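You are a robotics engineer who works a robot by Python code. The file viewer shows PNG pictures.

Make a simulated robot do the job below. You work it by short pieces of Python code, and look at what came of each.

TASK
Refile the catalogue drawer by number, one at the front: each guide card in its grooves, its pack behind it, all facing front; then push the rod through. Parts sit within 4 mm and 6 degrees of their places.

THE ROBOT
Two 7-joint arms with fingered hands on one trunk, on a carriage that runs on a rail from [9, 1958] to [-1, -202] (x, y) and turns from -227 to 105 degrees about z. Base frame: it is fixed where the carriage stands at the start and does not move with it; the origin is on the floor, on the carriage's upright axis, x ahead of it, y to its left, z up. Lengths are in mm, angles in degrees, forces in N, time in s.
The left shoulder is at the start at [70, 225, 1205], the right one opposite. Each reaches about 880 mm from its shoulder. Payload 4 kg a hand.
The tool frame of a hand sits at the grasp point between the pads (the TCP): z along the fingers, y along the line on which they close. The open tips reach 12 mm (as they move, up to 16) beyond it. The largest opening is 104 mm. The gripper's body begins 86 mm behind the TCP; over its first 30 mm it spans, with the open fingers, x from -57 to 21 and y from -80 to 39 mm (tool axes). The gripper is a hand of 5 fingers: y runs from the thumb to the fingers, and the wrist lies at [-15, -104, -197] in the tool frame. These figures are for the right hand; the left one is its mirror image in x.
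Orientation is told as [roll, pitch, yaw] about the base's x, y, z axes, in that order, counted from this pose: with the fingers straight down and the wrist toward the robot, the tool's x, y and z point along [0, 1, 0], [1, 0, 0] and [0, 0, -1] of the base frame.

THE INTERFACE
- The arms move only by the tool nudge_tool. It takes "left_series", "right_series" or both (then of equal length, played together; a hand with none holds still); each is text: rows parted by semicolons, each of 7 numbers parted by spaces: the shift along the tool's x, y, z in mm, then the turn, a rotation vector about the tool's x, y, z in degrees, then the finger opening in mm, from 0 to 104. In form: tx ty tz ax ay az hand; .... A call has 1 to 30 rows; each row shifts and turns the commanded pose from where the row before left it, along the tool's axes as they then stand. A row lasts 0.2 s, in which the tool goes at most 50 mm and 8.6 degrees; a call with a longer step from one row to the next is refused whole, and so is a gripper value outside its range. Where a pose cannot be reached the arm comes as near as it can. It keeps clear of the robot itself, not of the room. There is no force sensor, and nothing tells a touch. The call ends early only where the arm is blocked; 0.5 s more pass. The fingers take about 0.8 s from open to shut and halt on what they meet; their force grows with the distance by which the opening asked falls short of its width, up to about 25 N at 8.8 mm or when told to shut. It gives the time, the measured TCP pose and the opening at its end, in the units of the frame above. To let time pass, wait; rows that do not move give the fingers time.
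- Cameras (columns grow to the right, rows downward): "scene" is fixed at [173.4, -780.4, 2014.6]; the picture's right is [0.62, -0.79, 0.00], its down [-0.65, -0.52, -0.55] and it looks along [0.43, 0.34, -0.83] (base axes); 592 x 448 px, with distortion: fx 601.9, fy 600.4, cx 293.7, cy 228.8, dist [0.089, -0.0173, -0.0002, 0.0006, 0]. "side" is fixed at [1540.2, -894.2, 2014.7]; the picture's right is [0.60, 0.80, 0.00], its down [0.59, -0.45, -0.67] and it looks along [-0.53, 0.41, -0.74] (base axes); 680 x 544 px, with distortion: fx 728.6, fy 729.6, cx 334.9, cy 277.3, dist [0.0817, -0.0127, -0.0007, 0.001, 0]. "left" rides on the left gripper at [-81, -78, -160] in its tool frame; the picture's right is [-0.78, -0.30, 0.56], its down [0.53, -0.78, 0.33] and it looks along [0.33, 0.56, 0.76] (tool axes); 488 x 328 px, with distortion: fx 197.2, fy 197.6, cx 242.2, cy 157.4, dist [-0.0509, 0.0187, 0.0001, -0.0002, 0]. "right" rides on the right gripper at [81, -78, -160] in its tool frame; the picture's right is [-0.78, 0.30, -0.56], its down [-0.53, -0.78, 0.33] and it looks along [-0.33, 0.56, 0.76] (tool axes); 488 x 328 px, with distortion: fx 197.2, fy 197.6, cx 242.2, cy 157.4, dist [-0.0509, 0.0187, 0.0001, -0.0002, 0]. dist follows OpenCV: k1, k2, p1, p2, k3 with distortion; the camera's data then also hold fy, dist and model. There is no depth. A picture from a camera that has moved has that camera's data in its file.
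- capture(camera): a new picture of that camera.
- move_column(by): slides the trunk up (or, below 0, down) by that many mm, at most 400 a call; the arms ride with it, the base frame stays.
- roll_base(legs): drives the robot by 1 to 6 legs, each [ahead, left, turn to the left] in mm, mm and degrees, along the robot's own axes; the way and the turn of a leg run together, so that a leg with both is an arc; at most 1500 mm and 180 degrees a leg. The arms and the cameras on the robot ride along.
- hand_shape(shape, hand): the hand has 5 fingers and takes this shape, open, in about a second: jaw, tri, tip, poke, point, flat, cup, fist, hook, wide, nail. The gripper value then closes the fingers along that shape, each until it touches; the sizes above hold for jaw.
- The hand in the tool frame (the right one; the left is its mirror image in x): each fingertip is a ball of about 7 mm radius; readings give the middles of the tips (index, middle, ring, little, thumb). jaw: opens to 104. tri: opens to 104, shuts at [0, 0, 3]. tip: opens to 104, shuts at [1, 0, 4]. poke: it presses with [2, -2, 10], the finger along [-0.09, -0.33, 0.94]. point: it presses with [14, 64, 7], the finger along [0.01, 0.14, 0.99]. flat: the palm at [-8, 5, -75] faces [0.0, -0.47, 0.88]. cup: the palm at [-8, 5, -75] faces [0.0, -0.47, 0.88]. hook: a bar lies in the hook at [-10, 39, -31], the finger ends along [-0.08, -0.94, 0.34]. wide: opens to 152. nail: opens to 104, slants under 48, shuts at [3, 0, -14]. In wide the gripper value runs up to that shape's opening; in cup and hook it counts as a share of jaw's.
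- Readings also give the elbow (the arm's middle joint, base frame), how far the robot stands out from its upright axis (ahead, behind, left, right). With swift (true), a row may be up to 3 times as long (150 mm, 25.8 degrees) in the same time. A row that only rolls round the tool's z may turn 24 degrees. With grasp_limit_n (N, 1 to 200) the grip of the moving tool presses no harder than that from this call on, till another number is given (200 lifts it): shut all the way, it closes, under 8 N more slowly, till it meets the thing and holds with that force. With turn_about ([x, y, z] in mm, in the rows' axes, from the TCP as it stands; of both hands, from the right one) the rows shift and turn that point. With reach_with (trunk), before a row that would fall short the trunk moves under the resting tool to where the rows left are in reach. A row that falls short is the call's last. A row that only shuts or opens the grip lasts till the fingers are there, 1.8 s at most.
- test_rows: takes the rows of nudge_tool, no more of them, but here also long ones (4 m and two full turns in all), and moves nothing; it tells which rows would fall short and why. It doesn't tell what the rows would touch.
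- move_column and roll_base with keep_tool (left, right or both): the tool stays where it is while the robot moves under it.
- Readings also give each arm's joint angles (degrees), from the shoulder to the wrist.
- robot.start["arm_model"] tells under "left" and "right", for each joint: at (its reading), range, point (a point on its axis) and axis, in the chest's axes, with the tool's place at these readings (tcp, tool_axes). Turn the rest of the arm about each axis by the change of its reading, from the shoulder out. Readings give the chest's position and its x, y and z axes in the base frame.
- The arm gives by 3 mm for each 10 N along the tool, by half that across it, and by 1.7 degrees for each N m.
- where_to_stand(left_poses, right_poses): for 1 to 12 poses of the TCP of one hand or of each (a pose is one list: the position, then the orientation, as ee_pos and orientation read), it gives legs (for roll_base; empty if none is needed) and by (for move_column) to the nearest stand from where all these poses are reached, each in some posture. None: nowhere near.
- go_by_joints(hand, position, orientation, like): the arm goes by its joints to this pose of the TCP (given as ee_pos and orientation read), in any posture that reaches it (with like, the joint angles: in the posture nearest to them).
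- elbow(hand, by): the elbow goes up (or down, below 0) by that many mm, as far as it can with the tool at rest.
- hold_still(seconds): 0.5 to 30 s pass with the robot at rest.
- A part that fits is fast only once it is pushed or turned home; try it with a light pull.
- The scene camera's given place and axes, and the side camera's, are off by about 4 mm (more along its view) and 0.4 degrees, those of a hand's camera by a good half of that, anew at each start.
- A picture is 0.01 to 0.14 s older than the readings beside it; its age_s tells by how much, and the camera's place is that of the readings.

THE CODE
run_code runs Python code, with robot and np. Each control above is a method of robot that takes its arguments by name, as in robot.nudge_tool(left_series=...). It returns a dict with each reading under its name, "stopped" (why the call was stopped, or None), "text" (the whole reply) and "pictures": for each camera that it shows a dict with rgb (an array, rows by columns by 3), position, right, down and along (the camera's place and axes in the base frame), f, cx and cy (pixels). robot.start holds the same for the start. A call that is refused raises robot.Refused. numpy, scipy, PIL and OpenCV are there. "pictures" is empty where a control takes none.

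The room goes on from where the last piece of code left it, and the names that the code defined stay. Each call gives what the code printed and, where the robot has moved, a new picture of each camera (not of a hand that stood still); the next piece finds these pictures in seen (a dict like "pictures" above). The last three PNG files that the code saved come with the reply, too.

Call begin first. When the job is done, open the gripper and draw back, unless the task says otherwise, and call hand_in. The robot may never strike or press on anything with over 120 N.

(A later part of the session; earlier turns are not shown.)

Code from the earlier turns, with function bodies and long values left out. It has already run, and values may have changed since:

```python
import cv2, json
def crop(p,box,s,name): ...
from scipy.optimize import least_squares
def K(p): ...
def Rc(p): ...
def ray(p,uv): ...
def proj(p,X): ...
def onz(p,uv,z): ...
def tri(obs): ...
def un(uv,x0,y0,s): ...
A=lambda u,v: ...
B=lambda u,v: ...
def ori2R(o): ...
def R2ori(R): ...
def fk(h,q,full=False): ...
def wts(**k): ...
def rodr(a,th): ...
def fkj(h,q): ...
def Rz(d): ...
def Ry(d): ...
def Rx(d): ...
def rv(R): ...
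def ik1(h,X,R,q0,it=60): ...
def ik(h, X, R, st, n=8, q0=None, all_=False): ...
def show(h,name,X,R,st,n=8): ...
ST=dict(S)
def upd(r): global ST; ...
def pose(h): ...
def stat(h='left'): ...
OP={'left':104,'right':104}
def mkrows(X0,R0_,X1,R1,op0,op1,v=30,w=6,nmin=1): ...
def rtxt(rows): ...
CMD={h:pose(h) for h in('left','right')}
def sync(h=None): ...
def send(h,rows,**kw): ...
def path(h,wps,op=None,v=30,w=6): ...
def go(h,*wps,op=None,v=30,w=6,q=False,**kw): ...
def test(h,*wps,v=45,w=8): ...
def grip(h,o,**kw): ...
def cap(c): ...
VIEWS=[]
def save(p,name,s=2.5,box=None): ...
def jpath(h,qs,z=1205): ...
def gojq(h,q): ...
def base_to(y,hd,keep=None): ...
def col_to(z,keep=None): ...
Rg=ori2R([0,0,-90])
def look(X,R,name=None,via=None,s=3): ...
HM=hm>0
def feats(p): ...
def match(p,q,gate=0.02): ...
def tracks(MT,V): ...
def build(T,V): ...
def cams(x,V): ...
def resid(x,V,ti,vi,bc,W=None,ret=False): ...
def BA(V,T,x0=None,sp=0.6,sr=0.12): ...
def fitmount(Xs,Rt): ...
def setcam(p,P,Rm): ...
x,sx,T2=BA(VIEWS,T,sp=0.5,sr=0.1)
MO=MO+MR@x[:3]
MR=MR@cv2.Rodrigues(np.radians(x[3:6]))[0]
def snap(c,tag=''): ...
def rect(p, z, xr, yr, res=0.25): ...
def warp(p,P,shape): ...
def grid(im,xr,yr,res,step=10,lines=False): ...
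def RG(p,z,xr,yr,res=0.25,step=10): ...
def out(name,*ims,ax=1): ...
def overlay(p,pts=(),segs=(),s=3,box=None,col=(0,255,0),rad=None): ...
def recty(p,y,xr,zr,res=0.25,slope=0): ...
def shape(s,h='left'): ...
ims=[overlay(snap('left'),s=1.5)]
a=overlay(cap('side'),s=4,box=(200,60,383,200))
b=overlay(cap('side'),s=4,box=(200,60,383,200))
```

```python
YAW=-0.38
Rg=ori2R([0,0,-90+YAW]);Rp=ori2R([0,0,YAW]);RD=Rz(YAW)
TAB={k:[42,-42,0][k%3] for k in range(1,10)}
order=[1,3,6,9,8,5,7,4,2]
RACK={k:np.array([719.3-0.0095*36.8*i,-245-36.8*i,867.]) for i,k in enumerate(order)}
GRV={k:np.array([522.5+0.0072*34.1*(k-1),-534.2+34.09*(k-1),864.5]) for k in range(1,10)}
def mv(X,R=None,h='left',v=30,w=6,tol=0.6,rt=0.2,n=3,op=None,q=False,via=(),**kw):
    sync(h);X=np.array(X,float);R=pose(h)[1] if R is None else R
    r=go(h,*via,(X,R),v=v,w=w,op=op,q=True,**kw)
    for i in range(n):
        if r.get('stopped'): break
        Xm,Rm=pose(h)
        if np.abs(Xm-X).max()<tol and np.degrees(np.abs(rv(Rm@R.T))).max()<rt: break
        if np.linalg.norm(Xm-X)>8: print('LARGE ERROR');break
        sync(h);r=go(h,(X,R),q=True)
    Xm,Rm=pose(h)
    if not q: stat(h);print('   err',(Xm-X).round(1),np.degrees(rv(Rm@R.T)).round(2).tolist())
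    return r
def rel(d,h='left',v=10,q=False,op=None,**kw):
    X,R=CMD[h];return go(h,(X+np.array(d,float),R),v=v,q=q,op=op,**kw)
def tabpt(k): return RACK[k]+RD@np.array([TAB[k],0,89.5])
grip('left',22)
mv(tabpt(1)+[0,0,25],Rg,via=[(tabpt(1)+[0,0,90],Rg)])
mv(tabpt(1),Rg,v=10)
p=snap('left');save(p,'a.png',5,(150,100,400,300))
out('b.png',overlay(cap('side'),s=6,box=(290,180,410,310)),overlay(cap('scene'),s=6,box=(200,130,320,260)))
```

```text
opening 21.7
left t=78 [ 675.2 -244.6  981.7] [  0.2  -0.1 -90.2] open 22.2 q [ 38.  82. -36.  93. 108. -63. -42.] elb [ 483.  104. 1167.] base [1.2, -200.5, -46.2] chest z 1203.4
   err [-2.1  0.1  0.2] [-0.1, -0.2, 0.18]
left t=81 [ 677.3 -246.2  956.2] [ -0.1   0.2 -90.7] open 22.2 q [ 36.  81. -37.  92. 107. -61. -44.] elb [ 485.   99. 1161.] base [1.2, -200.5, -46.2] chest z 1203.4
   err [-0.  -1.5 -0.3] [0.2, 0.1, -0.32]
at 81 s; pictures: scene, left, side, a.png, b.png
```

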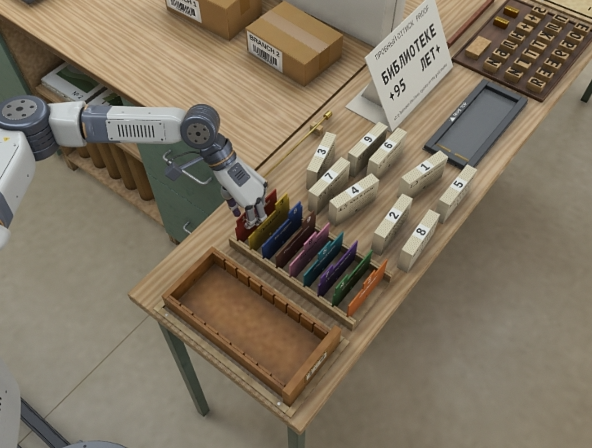

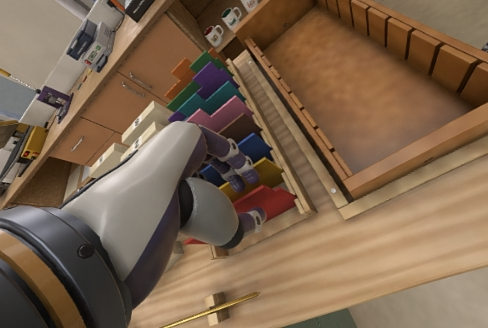

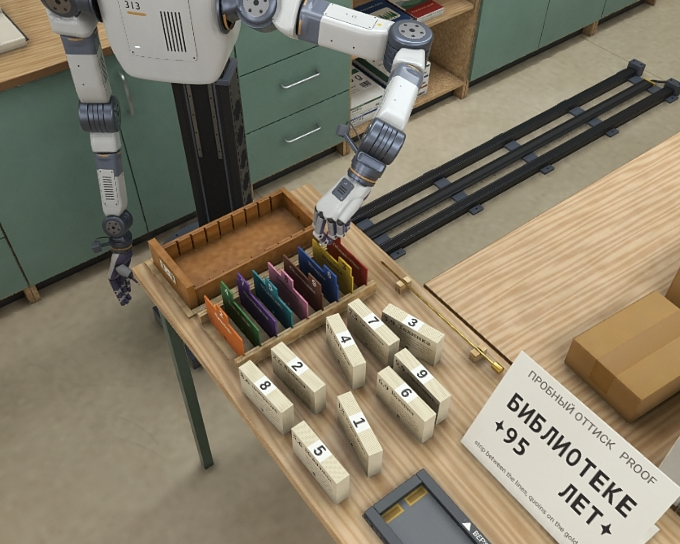

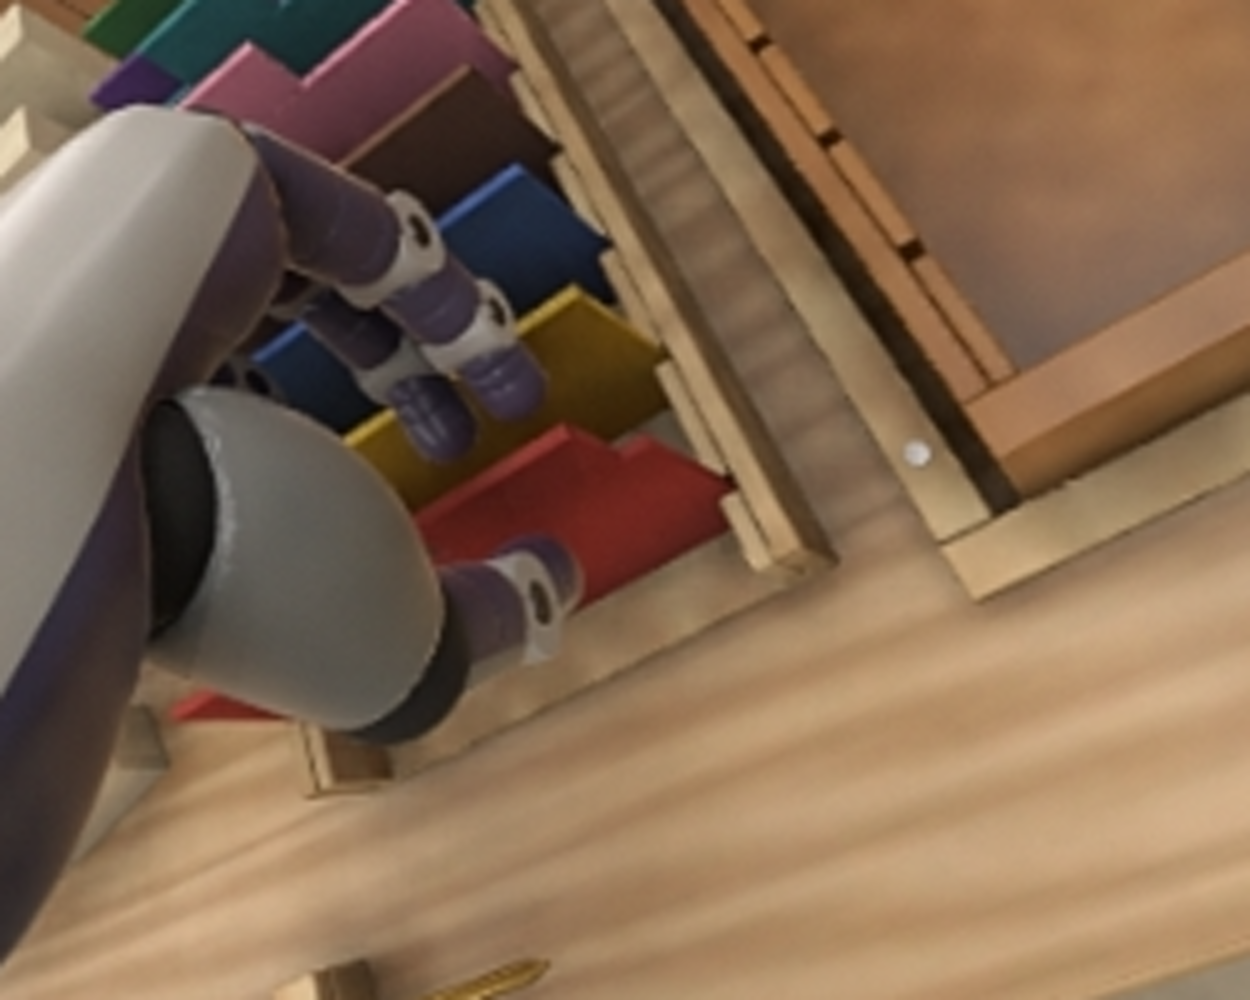

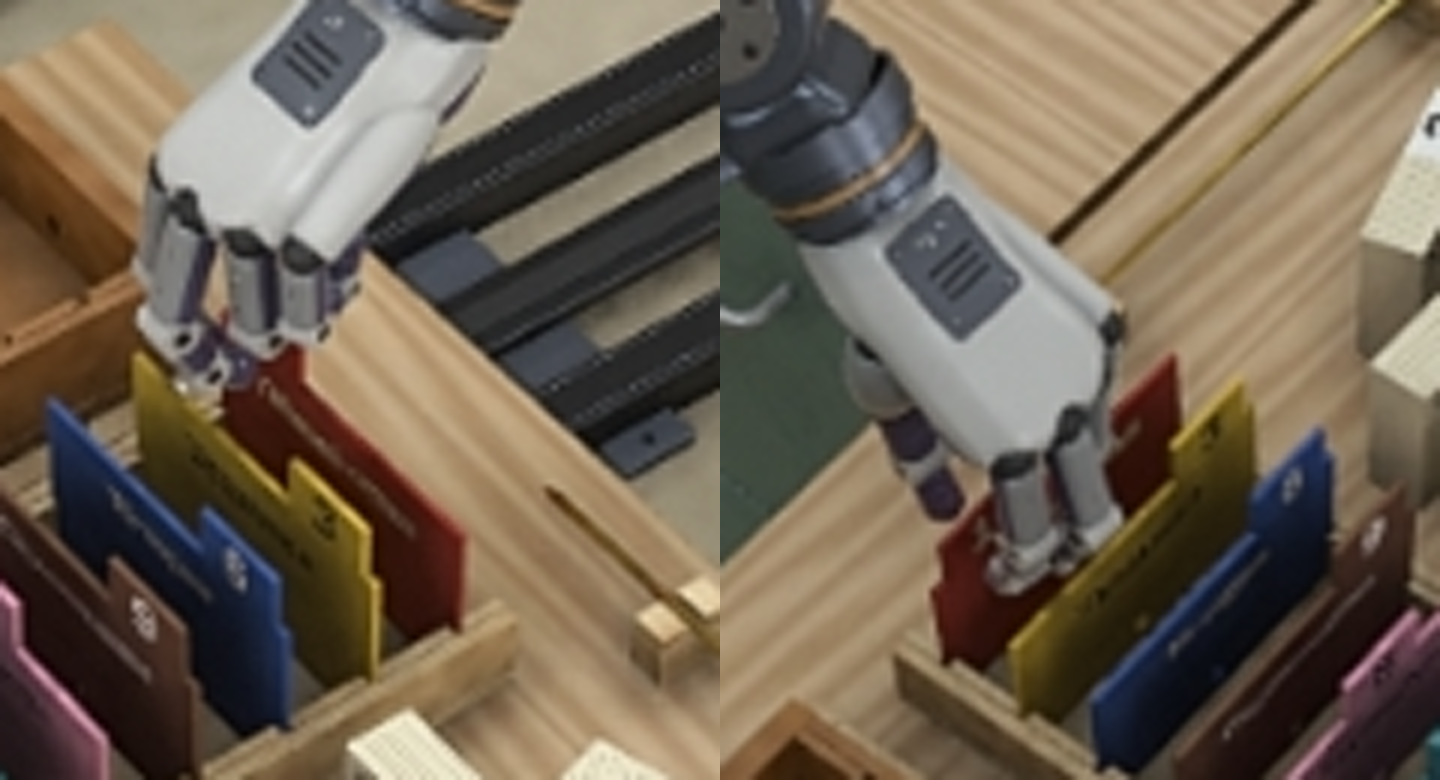

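```python
def onplane(p,uv,P0,n):
    o,d=ray(p,uv);return o+d*((np.array(P0)-o)@n)/(d@n)
def totool(p,P): return p['R'].T@(np.array(P)-p['X'])
for nm,uv,xx in [('DIP',(490,315),-16),('PIP',(418,228),-17),('thumb IP',(540,600),-9)]:
    print(nm,totool(p,onplane(p,un(uv,150,100,5),p['X']+p['R']@[xx,0,0],p['R'][:,0])))
NV=17
V0=VIEWS[:NV]
ti,vi,bc=build(T2,V0);r,Xm,z=resid(np.zeros(6+6*NV),V0,ti,vi,bc,ret=True)
MAP=[]
for k,t in enumerate(T2):
    bs=np.array([V0[a]['b'][i] for a,i in t]);ang=np.degrees(np.arccos(np.clip((bs@bs.T).min(),-1,1)))
    if ang>4:
        for a,i in t: MAP.append((Xm[k],V0[a]['de'][i],k,len(t)))
MX=np.array([m[0] for m in MAP]);MD=np.array([m[1] for m in MAP]);MK=np.array([m[2] for m in MAP])
mov=(MX[:,0]>640)&(MX[:,0]<1130)&(MX[:,1]<-150)&(MX[:,1]>-590)&(MX[:,2]>895)
MX,MD,MK=MX[~mov],MD[~mov],MK[~mov]
near=(MX[:,0]>400)&(MX[:,0]<900)&(MX[:,1]<-130)&(MX[:,1]>-600)&(MX[:,2]>840);print(len(set(MK)),len(set(MK[near])))
def locate(p,apply=False,q=False):
    feats(p);P0=p['X']+p['R']@MO;R0_=p['R']@MR;c=dict(p);c.pop('kp');setcam(c,P0,R0_)
    Xc=(MX-P0)@R0_;ok=(Xc[:,2]>30)&(np.hypot(Xc[:,0],Xc[:,1])<1.8*Xc[:,2]);idx=np.where(ok)[0]
    uv=proj(c,MX[idx]);D=np.sqrt(np.maximum(0,2-2*MD[idx]@p['de'].T));G=np.linalg.norm(uv[:,None]-p['kp'][None],axis=2);D[G>3.5]=2
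    j=D.argmin(1);d=D[np.arange(len(j)),j];best={}
    for a,b,e in zip(idx,j,d):
        if e<0.5 and (MK[a] not in best or e<best[MK[a]][2]): best[MK[a]]=(a,b,e)
    a=np.array([v[0] for v in best.values()]);b=np.array([v[1] for v in best.values()])
    def fun(x):
        setcam(c,P0+x[:3],cv2.Rodrigues(np.radians(x[3:]))[0]@R0_);r=(proj(c,MX[a])-p['kp'][b]).ravel()/0.35
        return np.r_[np.sign(r)*np.sqrt(2*np.log1p(r*r/2)),x/np.array([1,1,1,.2,.2,.2])]
    s=least_squares(fun,np.zeros(6),x_scale=[1,1,1,.2,.2,.2]);x=s.x;sg=np.sqrt(np.diag(np.linalg.inv(s.jac.T@s.jac)))
    Q=cv2.Rodrigues(np.radians(x[3:]))[0]@R0_;Rt=Q@MR.T;Xt=P0+x[:3]-Rt@MO
    if not q: print('  loc n=%d near=%d'%(len(a),near[a].sum()),'TCP',Xt.round(2).tolist(),'reading',p['X'].tolist(),'drot',x[3:].round(2).tolist(),'sig',sg.round(2).tolist())
    if apply: setcam(p,P0+x[:3],Q);p['X'],p['R']=Xt,Rt
    return Xt,Rt
locate(p)
upd(robot.hold_still(seconds=1));locate(snap('left'))
for d in [.5,.5,.5,.5,-.5,-.5,-.5,-.5,.5,.5]:
    rel([0,d,0],q=True);print(d,end='');locate(snap('left'))
```

```text
DIP [-16.   26.5  -8.9]
PIP [-17.   38.5 -28.1]
thumb IP [ -9.  -28.9 -16. ]
1154 410
  loc n=164 near=38 TCP [677.68, -245.2, 956.01] reading [677.3, -246.2, 956.2] drot [0.1, -0.01, 0.05] sig [0.17, 0.23, 0.28, 0.02, 0.02, 0.01]
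  loc n=174 near=42 TCP [678.73, -246.11, 955.67] reading [678.4, -246.8, 955.5] drot [-0.0, -0.12, 0.02] sig [0.15, 0.18, 0.27, 0.02, 0.02, 0.01]
0.5  loc n=171 near=39 TCP [678.41, -245.81, 955.68] reading [677.0, -245.3, 956.4] drot [-0.01, -0.01, 0.04] sig [0.15, 0.21, 0.3, 0.02, 0.02, 0.01]
0.5  loc n=173 near=42 TCP [678.29, -244.61, 955.83] reading [678.5, -244.4, 955.5] drot [-0.0, -0.1, 0.01] sig [0.15, 0.18, 0.24, 0.02, 0.02, 0.01]
0.5  loc n=171 near=45 TCP [678.22, -243.27, 956.03] reading [678.6, -244.4, 955.5] drot [-0.01, -0.12, 0.03] sig [0.16, 0.23, 0.32, 0.02, 0.02, 0.01]
0.5  loc n=170 near=41 TCP [678.42, -243.38, 955.91] reading [678.5, -244.4, 955.5] drot [0.01, -0.11, 0.02] sig [0.17, 0.24, 0.28, 0.02, 0.02, 0.01]
-0.5  loc n=148 near=35 TCP [678.48, -243.01, 956.25] reading [678.6, -244.4, 955.6] drot [0.01, -0.11, 0.02] sig [0.17, 0.25, 0.31, 0.02, 0.02, 0.01]
-0.5  loc n=175 near=52 TCP [678.47, -243.72, 955.79] reading [678.8, -244.9, 955.9] drot [-0.0, -0.12, 0.01] sig [0.15, 0.21, 0.25, 0.02, 0.02, 0.01]
-0.5  loc n=165 near=43 TCP [678.67, -244.73, 955.69] reading [677.7, -244.9, 955.5] drot [0.06, -0.1, 0.03] sig [0.14, 0.19, 0.29, 0.02, 0.02, 0.01]
-0.5  loc n=175 near=49 TCP [678.1, -244.68, 956.48] reading [677.7, -244.8, 955.5] drot [0.1, -0.12, 0.01] sig [0.14, 0.2, 0.27, 0.02, 0.02, 0.01]
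0.5  loc n=178 near=41 TCP [678.14, -244.78, 956.72] reading [677.5, -245.7, 957.3] drot [0.03, -0.1, 0.02] sig [0.15, 0.21, 0.27, 0.02, 0.02, 0.01]
0.5  loc n=166 near=47 TCP [678.35, -243.47, 956.33] reading [677.0, -243.1, 956.5] drot [-0.01, -0.12, 0.01] sig [0.16, 0.22, 0.3, 0.02, 0.02, 0.01]
at 86 s; pictures: scene, side
```

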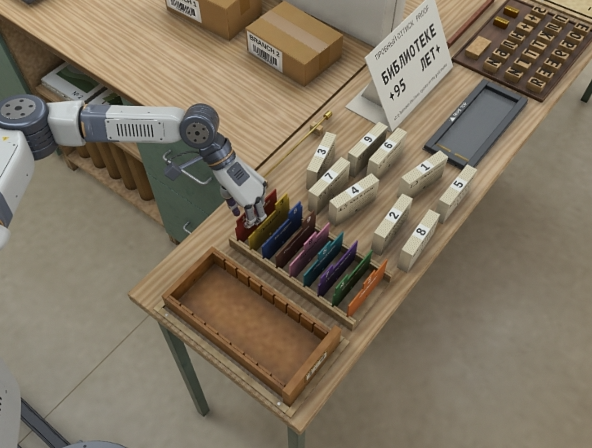

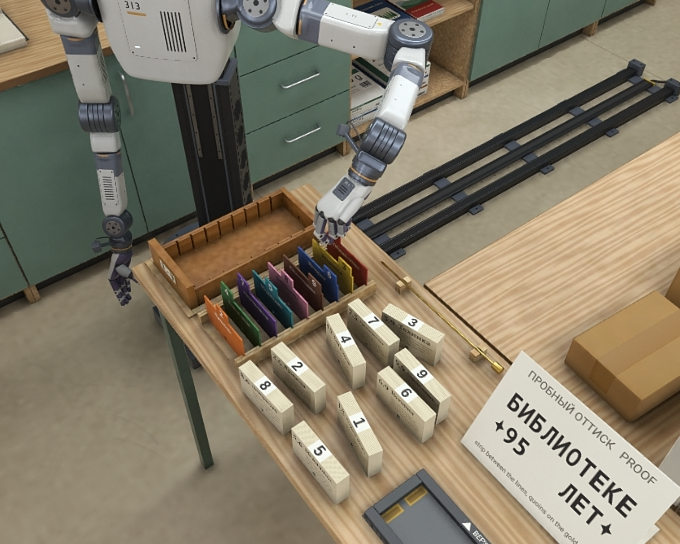

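```python
def wait(s=1): upd(robot.hold_still(seconds=s))
rel([-0.5,-1.2,0],q=True);wait();locate(snap('left'))
grip('left',0,grasp_limit_n=10);wait(0.5);print(ST['left_fingertips'])
p0=snap('left');locate(p0,True)
rel([0,0,12],v=4,q=True);rel([0,0,28],v=8);wait()
p1=snap('left');locate(p1,True);print(ST['left_opening'],ST['left_fingertips'])
out('a.png',overlay(p0,s=4,box=(160,140,340,280)),overlay(p1,s=4,box=(160,140,340,280)))
out('b.png',overlay(cap('side'),s=6,box=(290,180,410,310)),overlay(cap('scene'),s=6,box=(200,130,320,260)))
```

```text
loc n=169 near=35 TCP [678.3, -245.62, 956.24] reading [677.9, -245.1, 956.0] drot [-0.02, -0.12, 0.0] sig [0.16, 0.23, 0.36, 0.02, 0.02, 0.01]
opening 1.2
[[-7.8, 5.1, 3.9], [9.3, 5.4, 3.8], [24.2, -6.9, -64.0], [35.9, -7.2, -69.2], [-0.5, -8.2, 1.7]]
  loc n=168 near=38 TCP [677.93, -246.06, 956.1] reading [677.9, -245.2, 956.0] drot [0.07, -0.13, 0.02] sig [0.16, 0.21, 0.31, 0.02, 0.02, 0.01]
left t=92 [ 678.2 -245.3  996.3] [  0.    0.1 -90.5] open 1.0 q [ 40.  82. -35.  92. 107. -66. -41.] elb [ 488.  103. 1164.] base [1.2, -200.5, -46.2] chest z 1203.4
   err [ 1.4 -0.4 -0.2] [ 0.1 -0.  -0.1]
  loc n=189 near=55 TCP [678.07, -245.27, 996.59] reading [678.4, -245.1, 996.0] drot [0.01, -0.1, 0.03] sig [0.16, 0.18, 0.27, 0.02, 0.02, 0.01]
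1.0 [[-7.8, 5.1, 3.9], [9.3, 5.4, 3.8], [25.4, -4.6, -65.3], [37.4, -4.9, -69.7], [-0.5, -8.2, 1.7]]
at 93 s; pictures: scene, left, side, a.png, b.png
```

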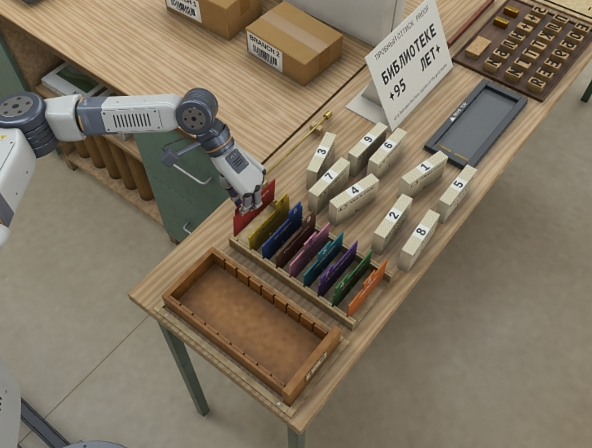

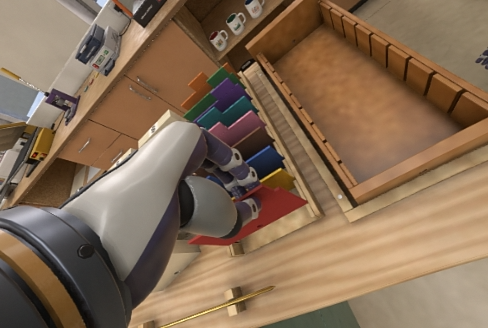

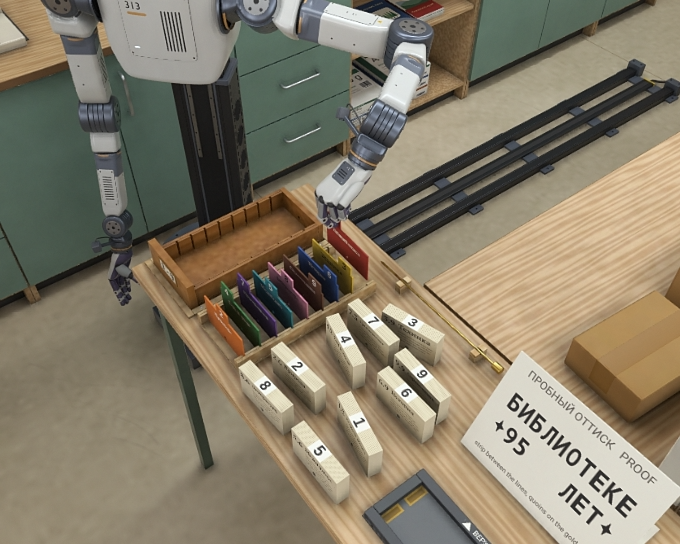

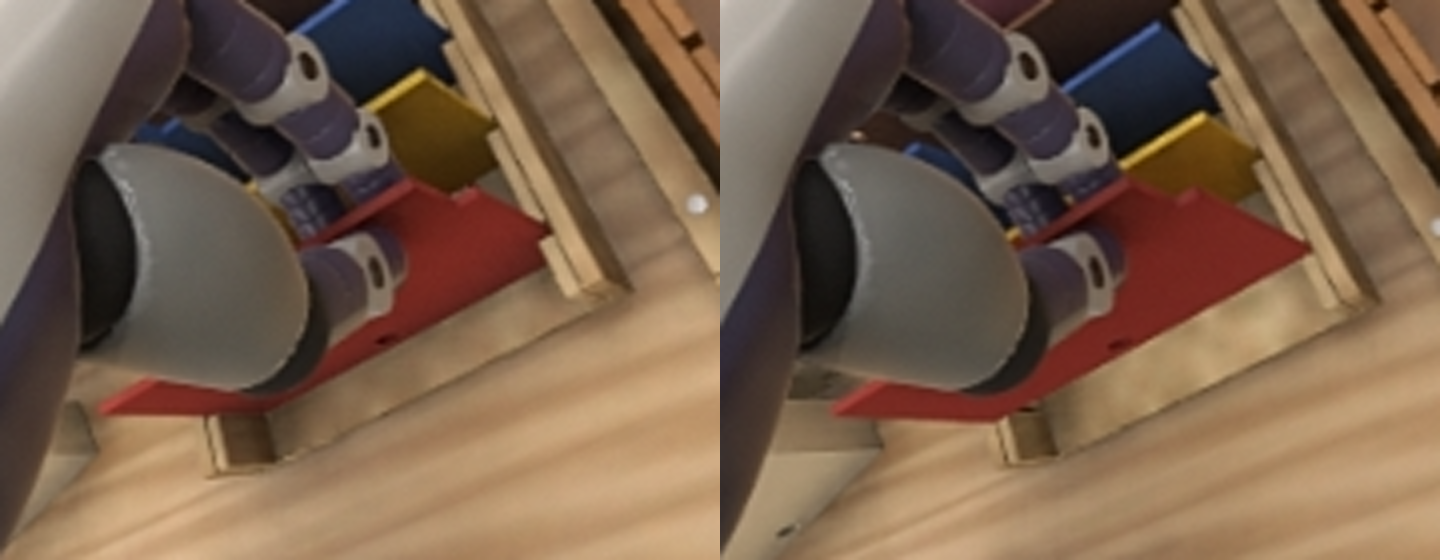

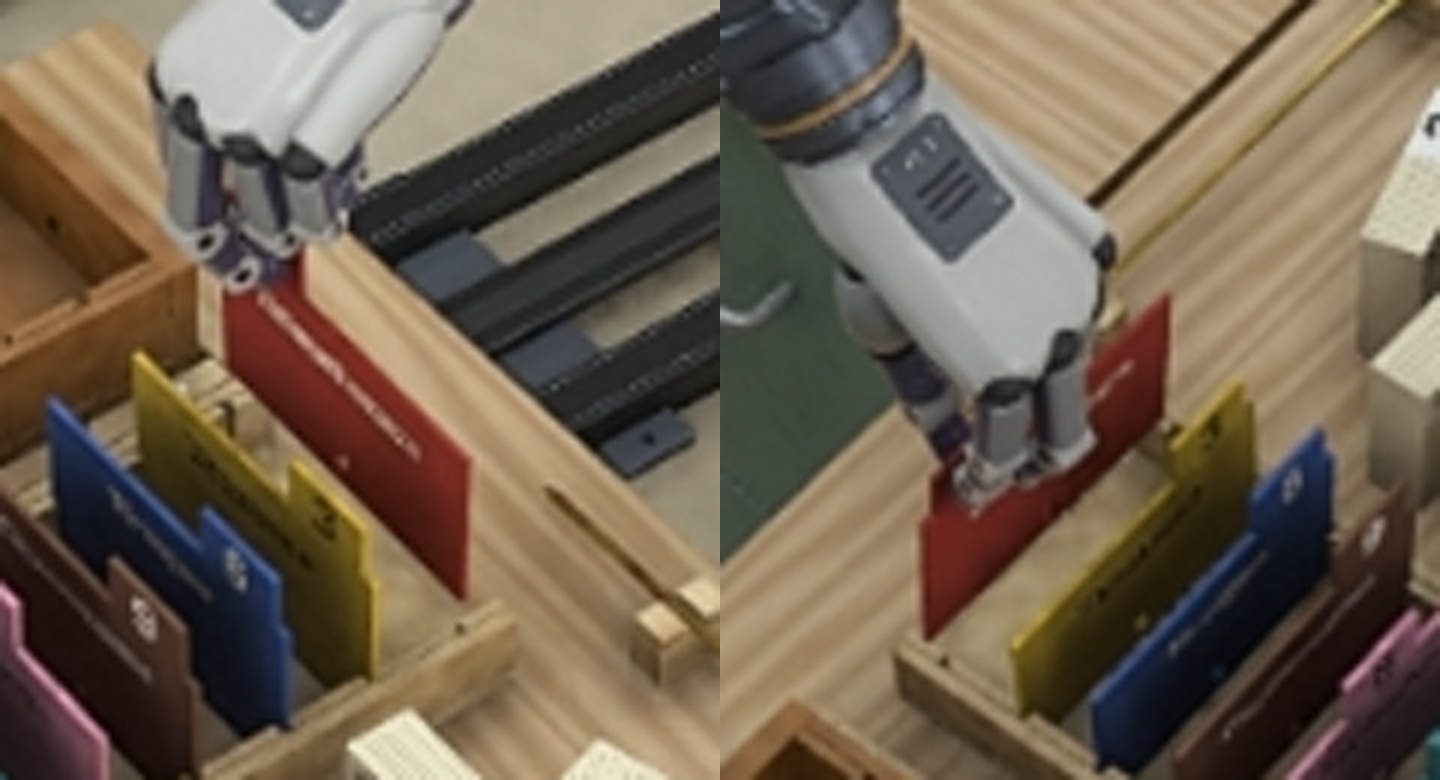

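```python
from scipy.ndimage import map_coordinates,gaussian_filter1d
HMC=np.zeros((328,488),np.uint8)
pl=[(0,200),(57,200),(170,115),(203,118),(240,145),(262,172),(262,184),(236,199),(250,194),(260,196),(265,208),(259,221),(245,229),(236,238),(225,241),(205,238),(181,230),(137,313),(133,328),(0,328)]
cv2.fillPoly(HMC,[np.array(pl,np.int32)],255);HMC=HMC>0
def card_outline(k):
    t=TAB[k];return np.array([(-67.5,0),(67.5,0),(67.5,75),(t+20,75),(t+20,97),(t-20,97),(t-20,75),(-67.5,75)])
def card_samples(k,step=4):
    o=card_outline(k);Q=[];Tn=[]
    for a,b in zip(o,np.roll(o,-1,0)):
        L=np.linalg.norm(b-a)
        if L<10: continue
        for s in np.linspace(3,L-3,max(2,int(L/step))): Q.append(a+(b-a)*s/L);Tn.append((b-a)/L)
    Q=np.array(Q);Tn=np.array(Tn)
    z=np.zeros(len(Q));return np.c_[Q[:,0],z,Q[:,1]],np.c_[Tn[:,0],z,Tn[:,1]],np.c_[Tn[:,1],z,-Tn[:,0]]
def edge_search(p,uv,nn,rng_,colr=None):
    s=np.arange(-rng_-1.5,rng_+1.51,0.25);im=p['rgb'].astype(np.float32)
    tt=np.c_[-nn[:,1],nn[:,0]];prof=0
    for o in(-1,0,1):
        pts=uv[:,None]+nn[:,None]*s[None,:,None]+o*tt[:,None]
        prof=prof+np.stack([map_coordinates(im[...,c],[pts[...,1],pts[...,0]],order=1,mode='nearest') for c in range(3)],-1)/3
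    g=gaussian_filter1d(prof,2.0,axis=1,order=1)*4
    if colr is None: m=np.linalg.norm(g,axis=2)
    else:
        f=colr(prof);m=-gaussian_filter1d(f,2.0,axis=1,order=1)*4
    m[:,:6]=0;m[:,-6:]=0
    j=(m*np.exp(-0.5*(s/(1.2*rng_))**2)).argmax(1);j=np.clip(j,1,len(s)-2);i=np.arange(len(j))
    for _ in range(3):
        j=np.clip(j+(m[i,j+1]>m[i,j])-(m[i,j-1]>m[i,j])*1,1,len(s)-2)
    a,b,c=m[i,j-1],m[i,j],m[i,j+1];d=np.clip(0.5*(a-c)/np.minimum(a-2*b+c,-1e-6),-1,1)
    return s[j]+0.25*d,b*(j>6)*(j<len(s)-7)
def chroma(c):
    c=np.array(c,float);c=c/np.linalg.norm(c)
    def f(prof):
        n=prof/np.maximum(np.linalg.norm(prof,axis=-1,keepdims=True),1);return -np.linalg.norm(n-c,axis=-1)*200
    return f
def fit_card(k,ps,C0,Rk0,sig=(3,2,2,3,3,3),rngs=(5,3,2,1.5),col=None,pivot=None,excl=None,q=False):
    Q,Tn,Nn=card_samples(k);x=np.zeros(6);sig=np.array(sig,float);pv=np.array([TAB[k],0,86.]) if pivot is None else np.array(pivot,float)
    def P_(x):
        R=cv2.Rodrigues(np.radians(x[3:]))[0]@Rk0;return C0+Rk0@pv+x[:3]-R@pv,R
    for it,rg in enumerate(rngs):
        C,R=P_(x);obs=[]
        for p in ps:
            W=C+Q@R.T;uv=proj(p,W);tv=proj(p,W+Tn@R.T)-uv;tv/=np.linalg.norm(tv,axis=1)[:,None];nn=np.c_[-tv[:,1],tv[:,0]]
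            nn*=np.sign(np.sum(nn*(proj(p,W+Nn@R.T)-uv),1))[:,None]
            sd_=np.sign(np.sum(nn*(proj(p,W+R[:,1])-uv),1));Ql=Q+np.outer(sd_*1.5,[0,1,0]);uv=proj(p,C+Ql@R.T)
            h,w=p['rgb'].shape[:2];ok=(uv[:,0]>4)&(uv[:,0]<w-5)&(uv[:,1]>4)&(uv[:,1]<h-5);ui=np.clip(uv.round().astype(int),0,[w-1,h-1])
            if p['cam']=='left' and p.get('held',True): ok&=~HMC[ui[:,1],ui[:,0]]
            if excl is not None: ok&=~excl(p,C+Ql@R.T,Ql)
            d,m=edge_search(p,uv,nn,rg if p['cam']=='left' else max(1.2,rg*.6),chroma(col) if (col is not None and it<2) else None);ok&=m>5
            obs.append((p,Ql[ok],(uv+nn*d[:,None])[ok],nn[ok]))
        def fun(x):
            C,R=P_(x);r=np.concatenate([np.sum((proj(p,C+Ql@R.T)-uv)*nn,1) for p,Ql,uv,nn in obs if len(Ql)])/(0.3 if it>1 else 1)
            return np.r_[np.sign(r)*np.sqrt(2*np.log1p(r*r/2)),x/sig]
        s=least_squares(fun,x);x=s.x
    C,R=P_(x)
    if not q:
        res=[np.sum((proj(p,C+Ql@R.T)-uv)*nn,1) for p,Ql,uv,nn in obs if len(Ql)]
        print('  card',k,'x',x.round(2).tolist(),'sd',np.sqrt(np.diag(np.linalg.inv(s.jac.T@s.jac))).round(2).tolist(),'n',[len(r) for r in res],'med',[round(float(np.median(np.abs(r))),2) for r in res])
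    return C,R
def card_segs(k,C,R,faces=(-1.5,1.5)):
    o=card_outline(k);S_=[]
    for f in faces:
        W=C+np.c_[o[:,0],np.full(8,f),o[:,1]]@R.T;S_+=list(zip(W,np.roll(W,-1,0)))
    return S_
def cardinfo(C,R,ref):
    e=[RD.T@(C+R@np.array([s*67.5,0,0])-ref) for s in(-1,1)]
    print('  near corner',e[0].round(2).tolist(),'far corner',e[1].round(2).tolist(),'rot',np.degrees(rv(RD.T@R)).round(2).tolist())
p0['held']=True
C,R=fit_card(1,[p0],RACK[1],RD,excl=lambda p,W,Q:(np.abs(Q[:,0])>60)&(W[:,2]<900));cardinfo(C,R,RACK[1])
a=overlay(p0,segs=card_segs(1,C,R),s=4,box=(160,140,340,280))
C,R=fit_card(1,[p1],RACK[1]+[0,0,40.5],RD,col=p1['rgb'][200,275]);cardinfo(C,R,RACK[1])
out('a.png',a,overlay(p1,segs=card_segs(1,C,R),s=4,box=(160,140,340,280)))
segs=sum([card_segs(k,RACK[k],RD,(0,)) for k in order[1:]],[])+card_segs(1,C,R,(0,))
out('b.png',overlay(snap('side'),segs=segs,s=4,box=(190,200,390,380)),overlay(snap('scene'),segs=segs,s=4,box=(220,160,400,340)))
```

```text
card 1 x [-0.66, 0.38, 1.05, 0.7, 0.57, -0.13] sd [0.35, 0.44, 0.9, 0.21, 0.32, 0.12] n [54] med [0.04]
  near corner [-69.02, 1.47, 1.31] far corner [65.97, 1.17, -0.03] rot [0.69, 0.57, -0.13]
  card 1 x [-0.69, 0.94, 0.57, 3.02, 2.4, 0.0] sd [0.28, 0.34, 0.72, 0.18, 0.22, 0.09] n [78] med [0.07]
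  near corner [-71.81, 5.4, 42.34] far corner [63.07, 5.56, 36.64] rot [3.0, 2.42, 0.0]
at 93 s; pictures: a.png, b.png
```

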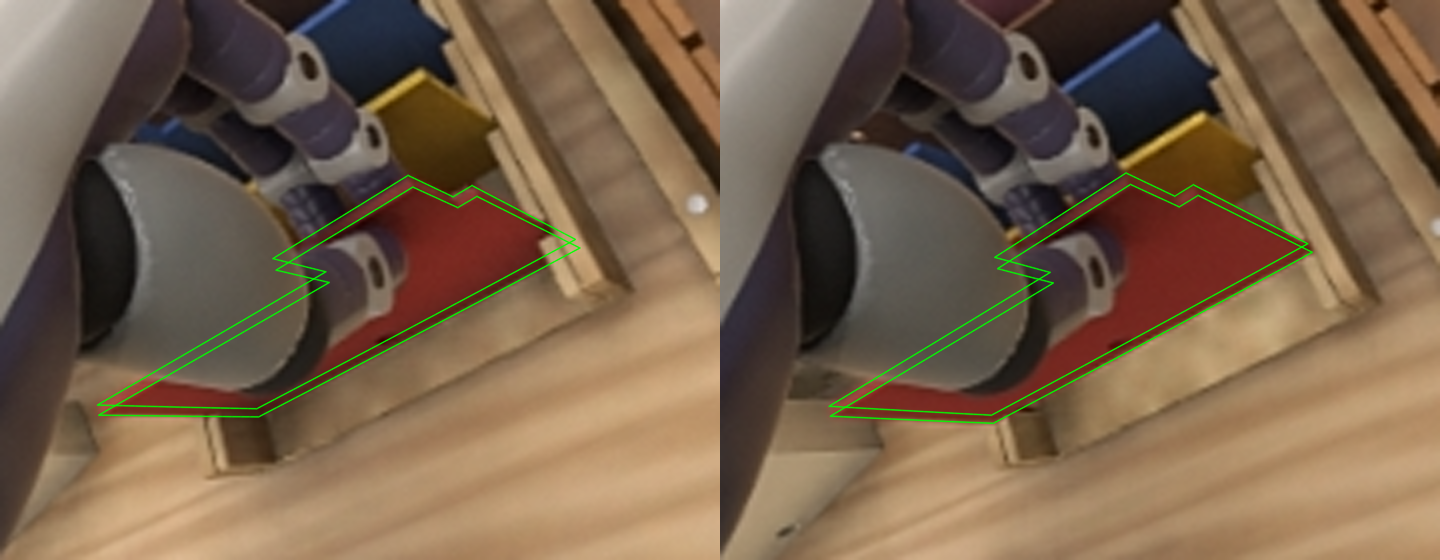

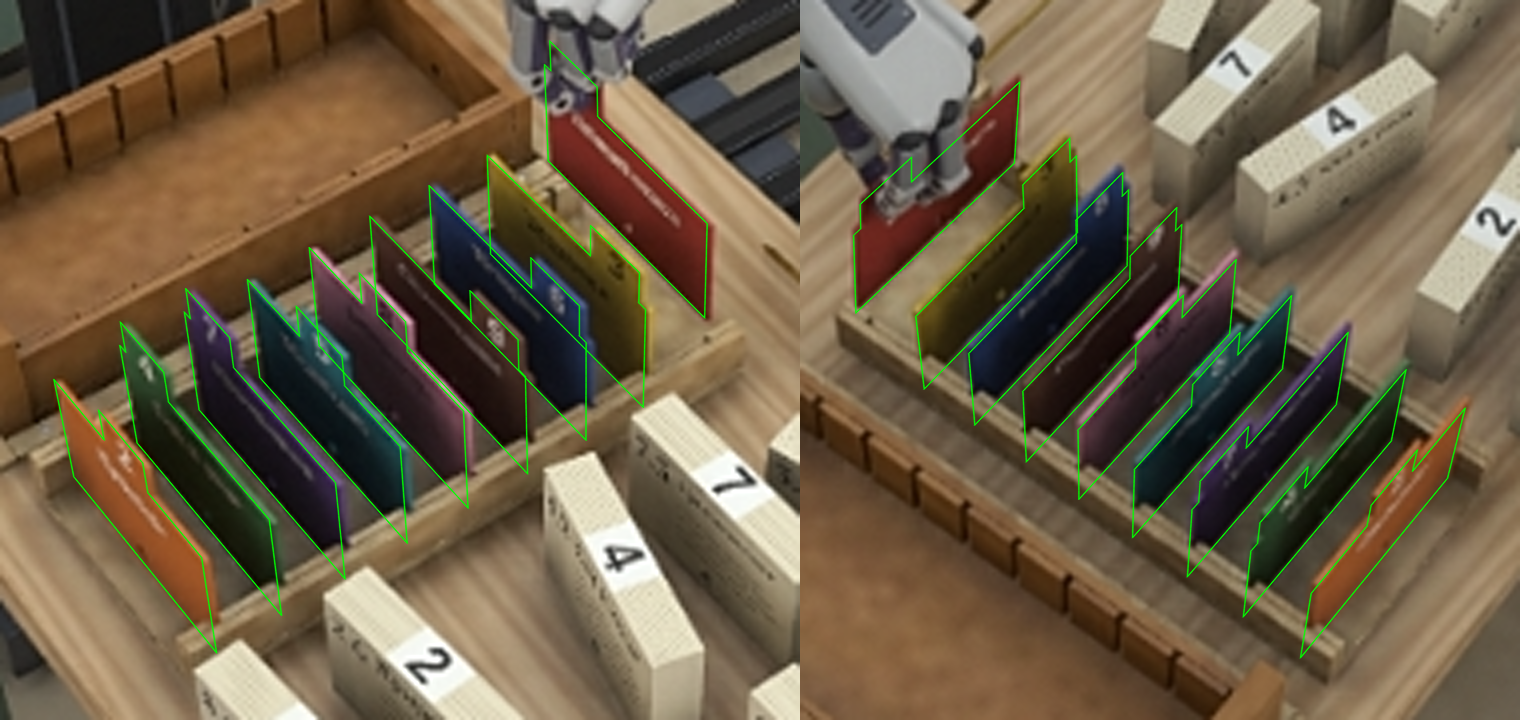

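```python
def groove_meas(p,ks=range(1,10),sides=(-1,1),mask=None):
    # offset (dy) of the dark notch in the rib top from the model, per side and groove
    res={}
    g=cv2.cvtColor(p['rgb'],cv2.COLOR_RGB2GRAY).astype(np.float32);M=HMC if mask is None else mask
    for s in sides:
        for k in ks:
            dy=np.arange(-7,7.01,0.1);dx=s*np.array([66.0,66.7,67.4,68.1])
            DX,DY=np.meshgrid(dx,dy);P=GRV[k]+np.c_[DX.ravel(),DY.ravel(),np.full(DX.size,43.5)]@RD.T
            uv=proj(p,P)
            if uv.min()<2 or uv[:,0].max()>485 or uv[:,1].max()>325 or ((P-p['position'])@Rc(p)[2]).min()<0: continue
            if M[uv[:,1].round().astype(int),uv[:,0].round().astype(int)].any(): continue
            pr=map_coordinates(g,[uv[:,1],uv[:,0]],order=3).reshape(DX.shape).mean(1)
            lo=pr[np.abs(dy)<3].min();h1=pr[(dy<-3.5)&(dy>-6)].mean();h2=pr[(dy>3.5)&(dy<6)].mean()
            if lo>0.72*min(h1,h2): continue
            j=np.where(np.abs(dy)<3,pr,999).argmin();a=j;b=j
            while a>0 and pr[a]<(lo+h1)/2:a-=1
            while b<len(pr)-1 and pr[b]<(lo+h2)/2:b+=1
            res[s,k]=(round((dy[a]+dy[b])/2,2),round(dy[b]-dy[a],1))
    return res
allg={}
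for i in (0,1,2,3,4,5,6,9,10,13,14,15,16):
    for kk,v in groove_meas(VIEWS[i],range(2,10),mask=HM).items(): allg.setdefault(kk,[]).append(v)
for kk in sorted(allg):
    a=np.array(allg[kk]);print(kk,len(a),np.median(a,0).round(2).tolist(),a[:,0].std().round(2))
def inhand(p,C,R): return p['R'].T@(C-p['X']),p['R'].T@R
IH=inhand(p1,C,R)
def tool_for(C,R,ih): Rt=R@ih[1].T;return C-Rt@ih[0],Rt
Xt,Rt=tool_for(GRV[1]+[0,6,80],RD,IH);print(Xt,R2ori(Rt))
sync('left');X,R_=pose('left')
go('left',(X+[0,0,70],R_),([Xt[0],Xt[1],X[2]+70],Rt),(Xt,Rt),v=25);wait()
def meas_card(k,col=None,q=False,rngs=(4,2.5,2,1.5),sig=(1,1,1,3,3,2),excl=None):
    global IH
    p=snap('left');locate(p,True,q=q);C0=p['X']+p['R']@IH[0];R0_=p['R']@IH[1]
    if col is None:
        uv=proj(p,C0+R0_@np.array([-50,1.5,30]))[0].round().astype(int);col=p['rgb'][uv[1]-1:uv[1]+2,uv[0]-1:uv[0]+2].mean((0,1))
    C,R=fit_card(k,[p],C0,R0_,sig=sig,rngs=rngs,col=col,q=q,excl=excl);IH=inhand(p,C,R);cardinfo(C,R,GRV[k]);return p,C,R
p,C,R=meas_card(1);print(groove_meas(p))
out('a.png',overlay(p,segs=card_segs(1,C,R),s=5,box=(160,110,400,300)))
```

```text
(-1, 2) 9 [-0.15, 4.3] 0.43
(-1, 3) 9 [-0.3, 4.4] 0.4
(-1, 4) 9 [-0.2, 4.4] 0.43
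(-1, 5) 11 [-0.2, 4.6] 0.39
(-1, 6) 9 [-0.3, 4.7] 0.37
(-1, 7) 9 [-0.15, 4.7] 0.37
(-1, 8) 6 [-0.05, 4.75] 0.38
(-1, 9) 5 [-0.1, 4.6] 0.42
(1, 2) 9 [-0.45, 4.4] 0.27
(1, 3) 8 [-0.5, 4.2] 0.35
(1, 4) 9 [-0.45, 4.3] 0.36
(1, 5) 9 [-0.4, 4.4] 0.4
(1, 6) 10 [-0.45, 4.3] 0.63
(1, 7) 7 [-0.25, 4.5] 0.74
(1, 8) 7 [-0.2, 4.3] 0.71
(1, 9) 6 [-0.2, 4.4] 0.43
[ 481.9 -529.3 1033.2] [  2.4  -2.8 -90.5]
left t=98 [ 478.3 -529.2 1034.4] [  2.5  -2.7 -90.4] open 1.4 q [ 63.  40. -50. 107.  66. -77.  10.] elb [ 531. -129. 1094.] base [1.2, -200.5, -46.2] chest z 1203.4
   err [-3.6  0.1  1.2] [ 0.1 -0.1  0.1]
  loc n=164 near=15 TCP [479.76, -529.0, 1034.46] reading [478.4, -528.8, 1034.5] drot [0.04, 0.01, 0.07] sig [0.32, 0.21, 0.43, 0.02, 0.02, 0.01]
  card 1 x [0.38, 0.21, -0.08, 0.39, 0.2, 1.13] sd [0.29, 0.35, 0.55, 0.17, 0.21, 0.09] n [77] med [0.15]
  near corner [-69.49, 6.66, 81.29] far corner [65.48, 9.8, 80.96] rot [0.52, 0.15, 1.33]
{(-1, 1): (np.float64(0.05), np.float64(4.3)), (-1, 2): (np.float64(-0.2), np.float64(4.8)), (-1, 3): (np.float64(-0.25), np.float64(5.1)), (-1, 4): (np.float64(0.3), np.float64(4.8)), (1, 1): (np.float64(0.1), np.float64(3.0)), (1, 2): (np.float64(-0.15), np.float64(4.7)), (1, 3): (np.float64(0.05), np.float64(4.3)), (1, 4): (np.float64(-0.0), np.float64(4.2))}
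at 99 s; pictures: scene, left, side, a.png
```

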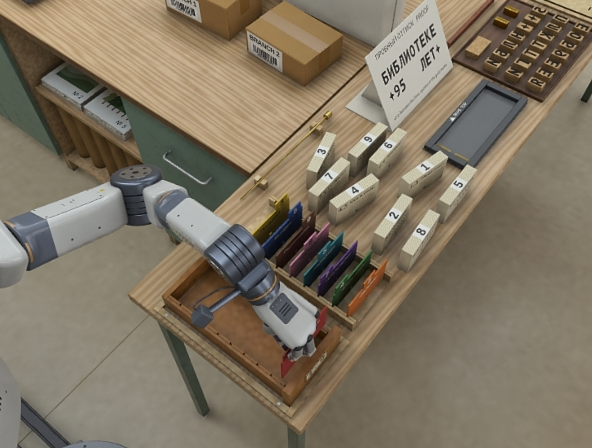

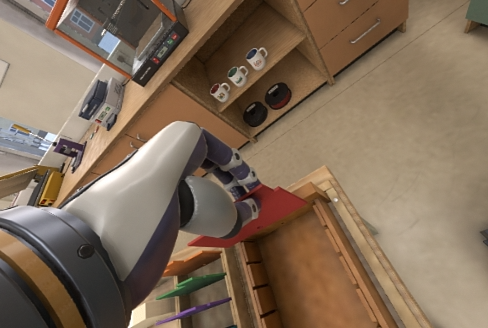

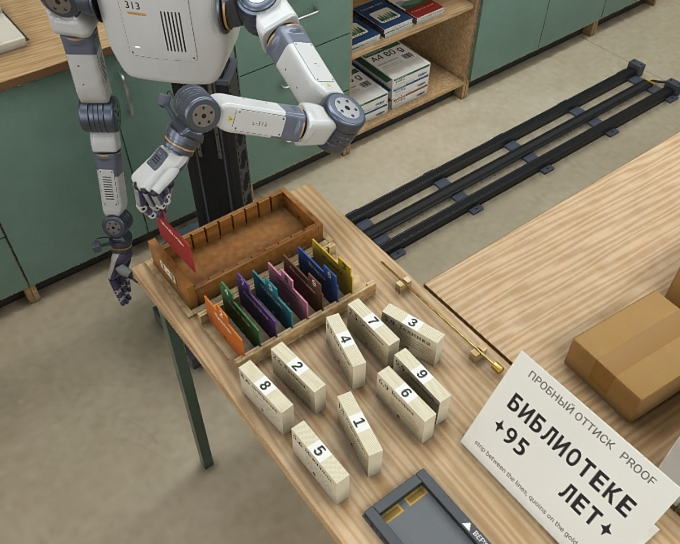

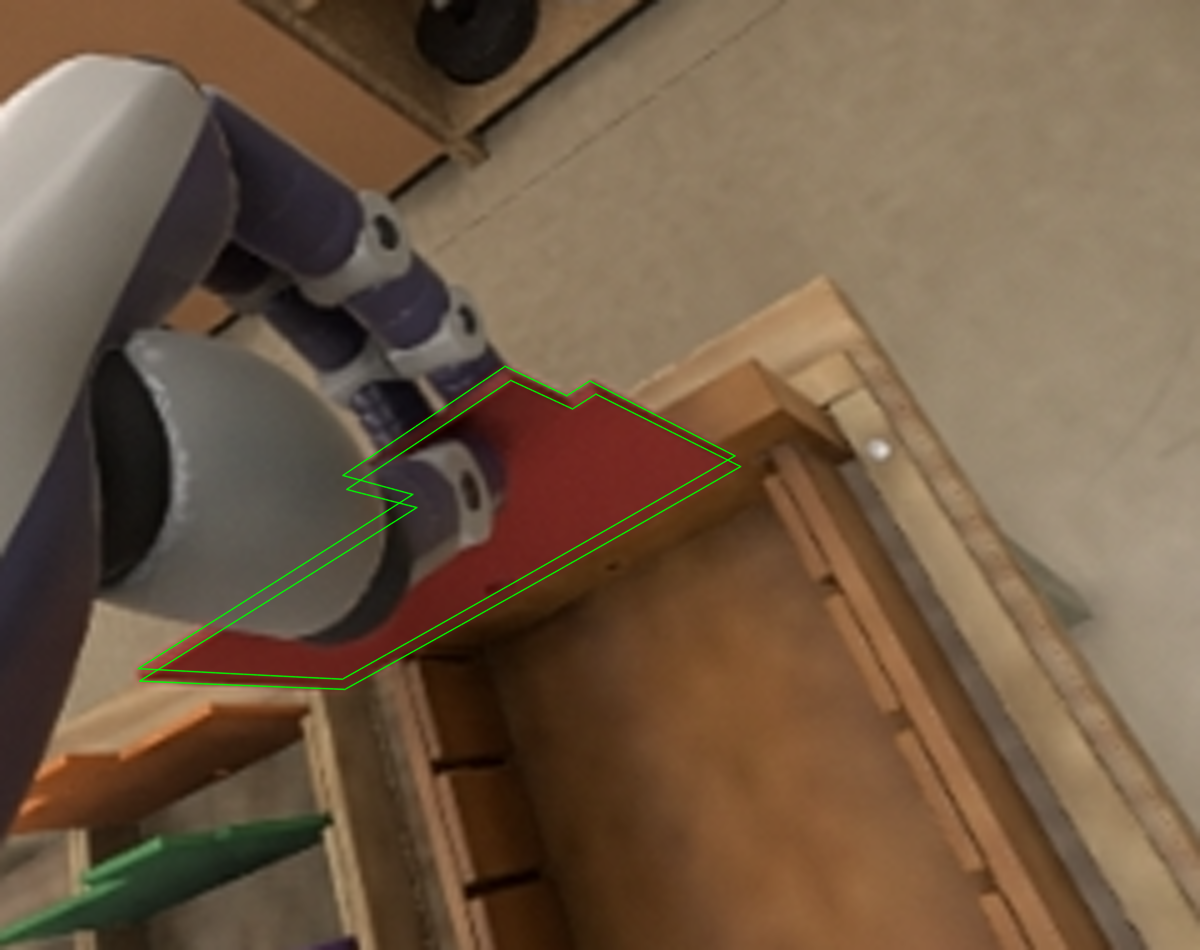

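```python
for k in GRV: GRV[k]=GRV[k]+[0,-0.25,0]
def card_to(k,p,off,rot=(0,0,0),v=8,gain=1.0,w=1.2):
    Xt,Rt=tool_for(GRV[k]+RD@np.array(off,float),RD@cv2.Rodrigues(np.radians(np.array(rot,float)))[0],IH)
    if gain!=1: Xt=p['X']+gain*(Xt-p['X']);Rt=cv2.Rodrigues(gain*rv(Rt@p['R'].T))[0]@p['R']
    CMD['left']=(p['X'],p['R']);go('left',(Xt,Rt),v=v,q=True);wait(w)
def gm(p,k,**kw):
    g=groove_meas(p,range(k,min(k+4,10)),**kw);print('  grooves',{kk:float(v[0]) for kk,v in g.items()});return g
card_to(1,p,[0,2,48]);p,C,R=meas_card(1);gm(p,1)
card_to(1,p,[0,0,46.5]);p,C,R=meas_card(1);gm(p,1);print(ST['left_fingertips'])
def gsegs(k):
    S_=[]
    for s in(-1,1):
        W=GRV[k]+np.array([[s*63.7,-2.2,43.5],[s*69.5,-2.2,43.5],[s*69.5,2.2,43.5],[s*63.7,2.2,43.5]])@RD.T;S_+=list(zip(W[:-1],W[1:]))
    return S_
def zoom(p,P,r=22,s=14,**kw):
    u,v=proj(p,P)[0].round().astype(int);h,w=p['rgb'].shape[:2];u=min(max(u,r),w-r);v=min(max(v,r),h-r);return overlay(p,s=s,box=(u-r,v-r,u+r,v+r),**kw)
def corners(p,k,C,R,name='a.png'):
    rows=[np.concatenate([zoom(p,GRV[k]+RD@[s*67,0,43.5],segs=sg) for s in(1,-1)],1) for sg in([],gsegs(k)+card_segs(k,C,R))]
    out(name,*rows,ax=0)
corners(p,1,C,R)
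```

```text
loc n=146 near=10 TCP [482.53, -533.82, 1001.26] reading [483.3, -534.3, 1002.5] drot [0.08, 0.09, 0.02] sig [0.35, 0.24, 0.45, 0.02, 0.02, 0.02]
  card 1 x [0.17, -0.18, 0.09, 0.4, 0.13, -1.63] sd [0.29, 0.38, 0.65, 0.2, 0.27, 0.09] n [70] med [0.17]
  near corner [-66.95, 2.96, 48.32] far corner [67.98, -1.4, 47.2] rot [0.26, 0.47, -1.85]
  grooves {(-1, 1): -0.2, (-1, 2): -0.2, (-1, 3): -0.1, (-1, 4): 0.3, (1, 2): -0.2, (1, 3): -0.0}
  loc n=147 near=11 TCP [481.04, -535.29, 999.28] reading [480.3, -535.7, 999.7] drot [0.02, 0.19, 0.07] sig [0.3, 0.23, 0.41, 0.02, 0.02, 0.02]
  card 1 x [0.09, 0.06, 0.35, 0.05, 0.41, -0.09] sd [0.32, 0.38, 0.68, 0.2, 0.28, 0.1] n [67] med [0.12]
  near corner [-67.93, 0.14, 46.54] far corner [67.07, -0.41, 46.12] rot [-0.16, 0.18, -0.23]
  grooves {(-1, 2): -0.0, (-1, 3): 0.05, (-1, 4): 0.6, (1, 2): 0.05, (1, 3): 0.25}
[[-8.9, 5.3, 4.1], [9.1, 4.4, 3.2], [24.8, -4.2, -65.4], [37.4, -4.9, -69.7], [-0.9, -9.3, 2.3]]
at 103 s; pictures: scene, left, side, a.png
```

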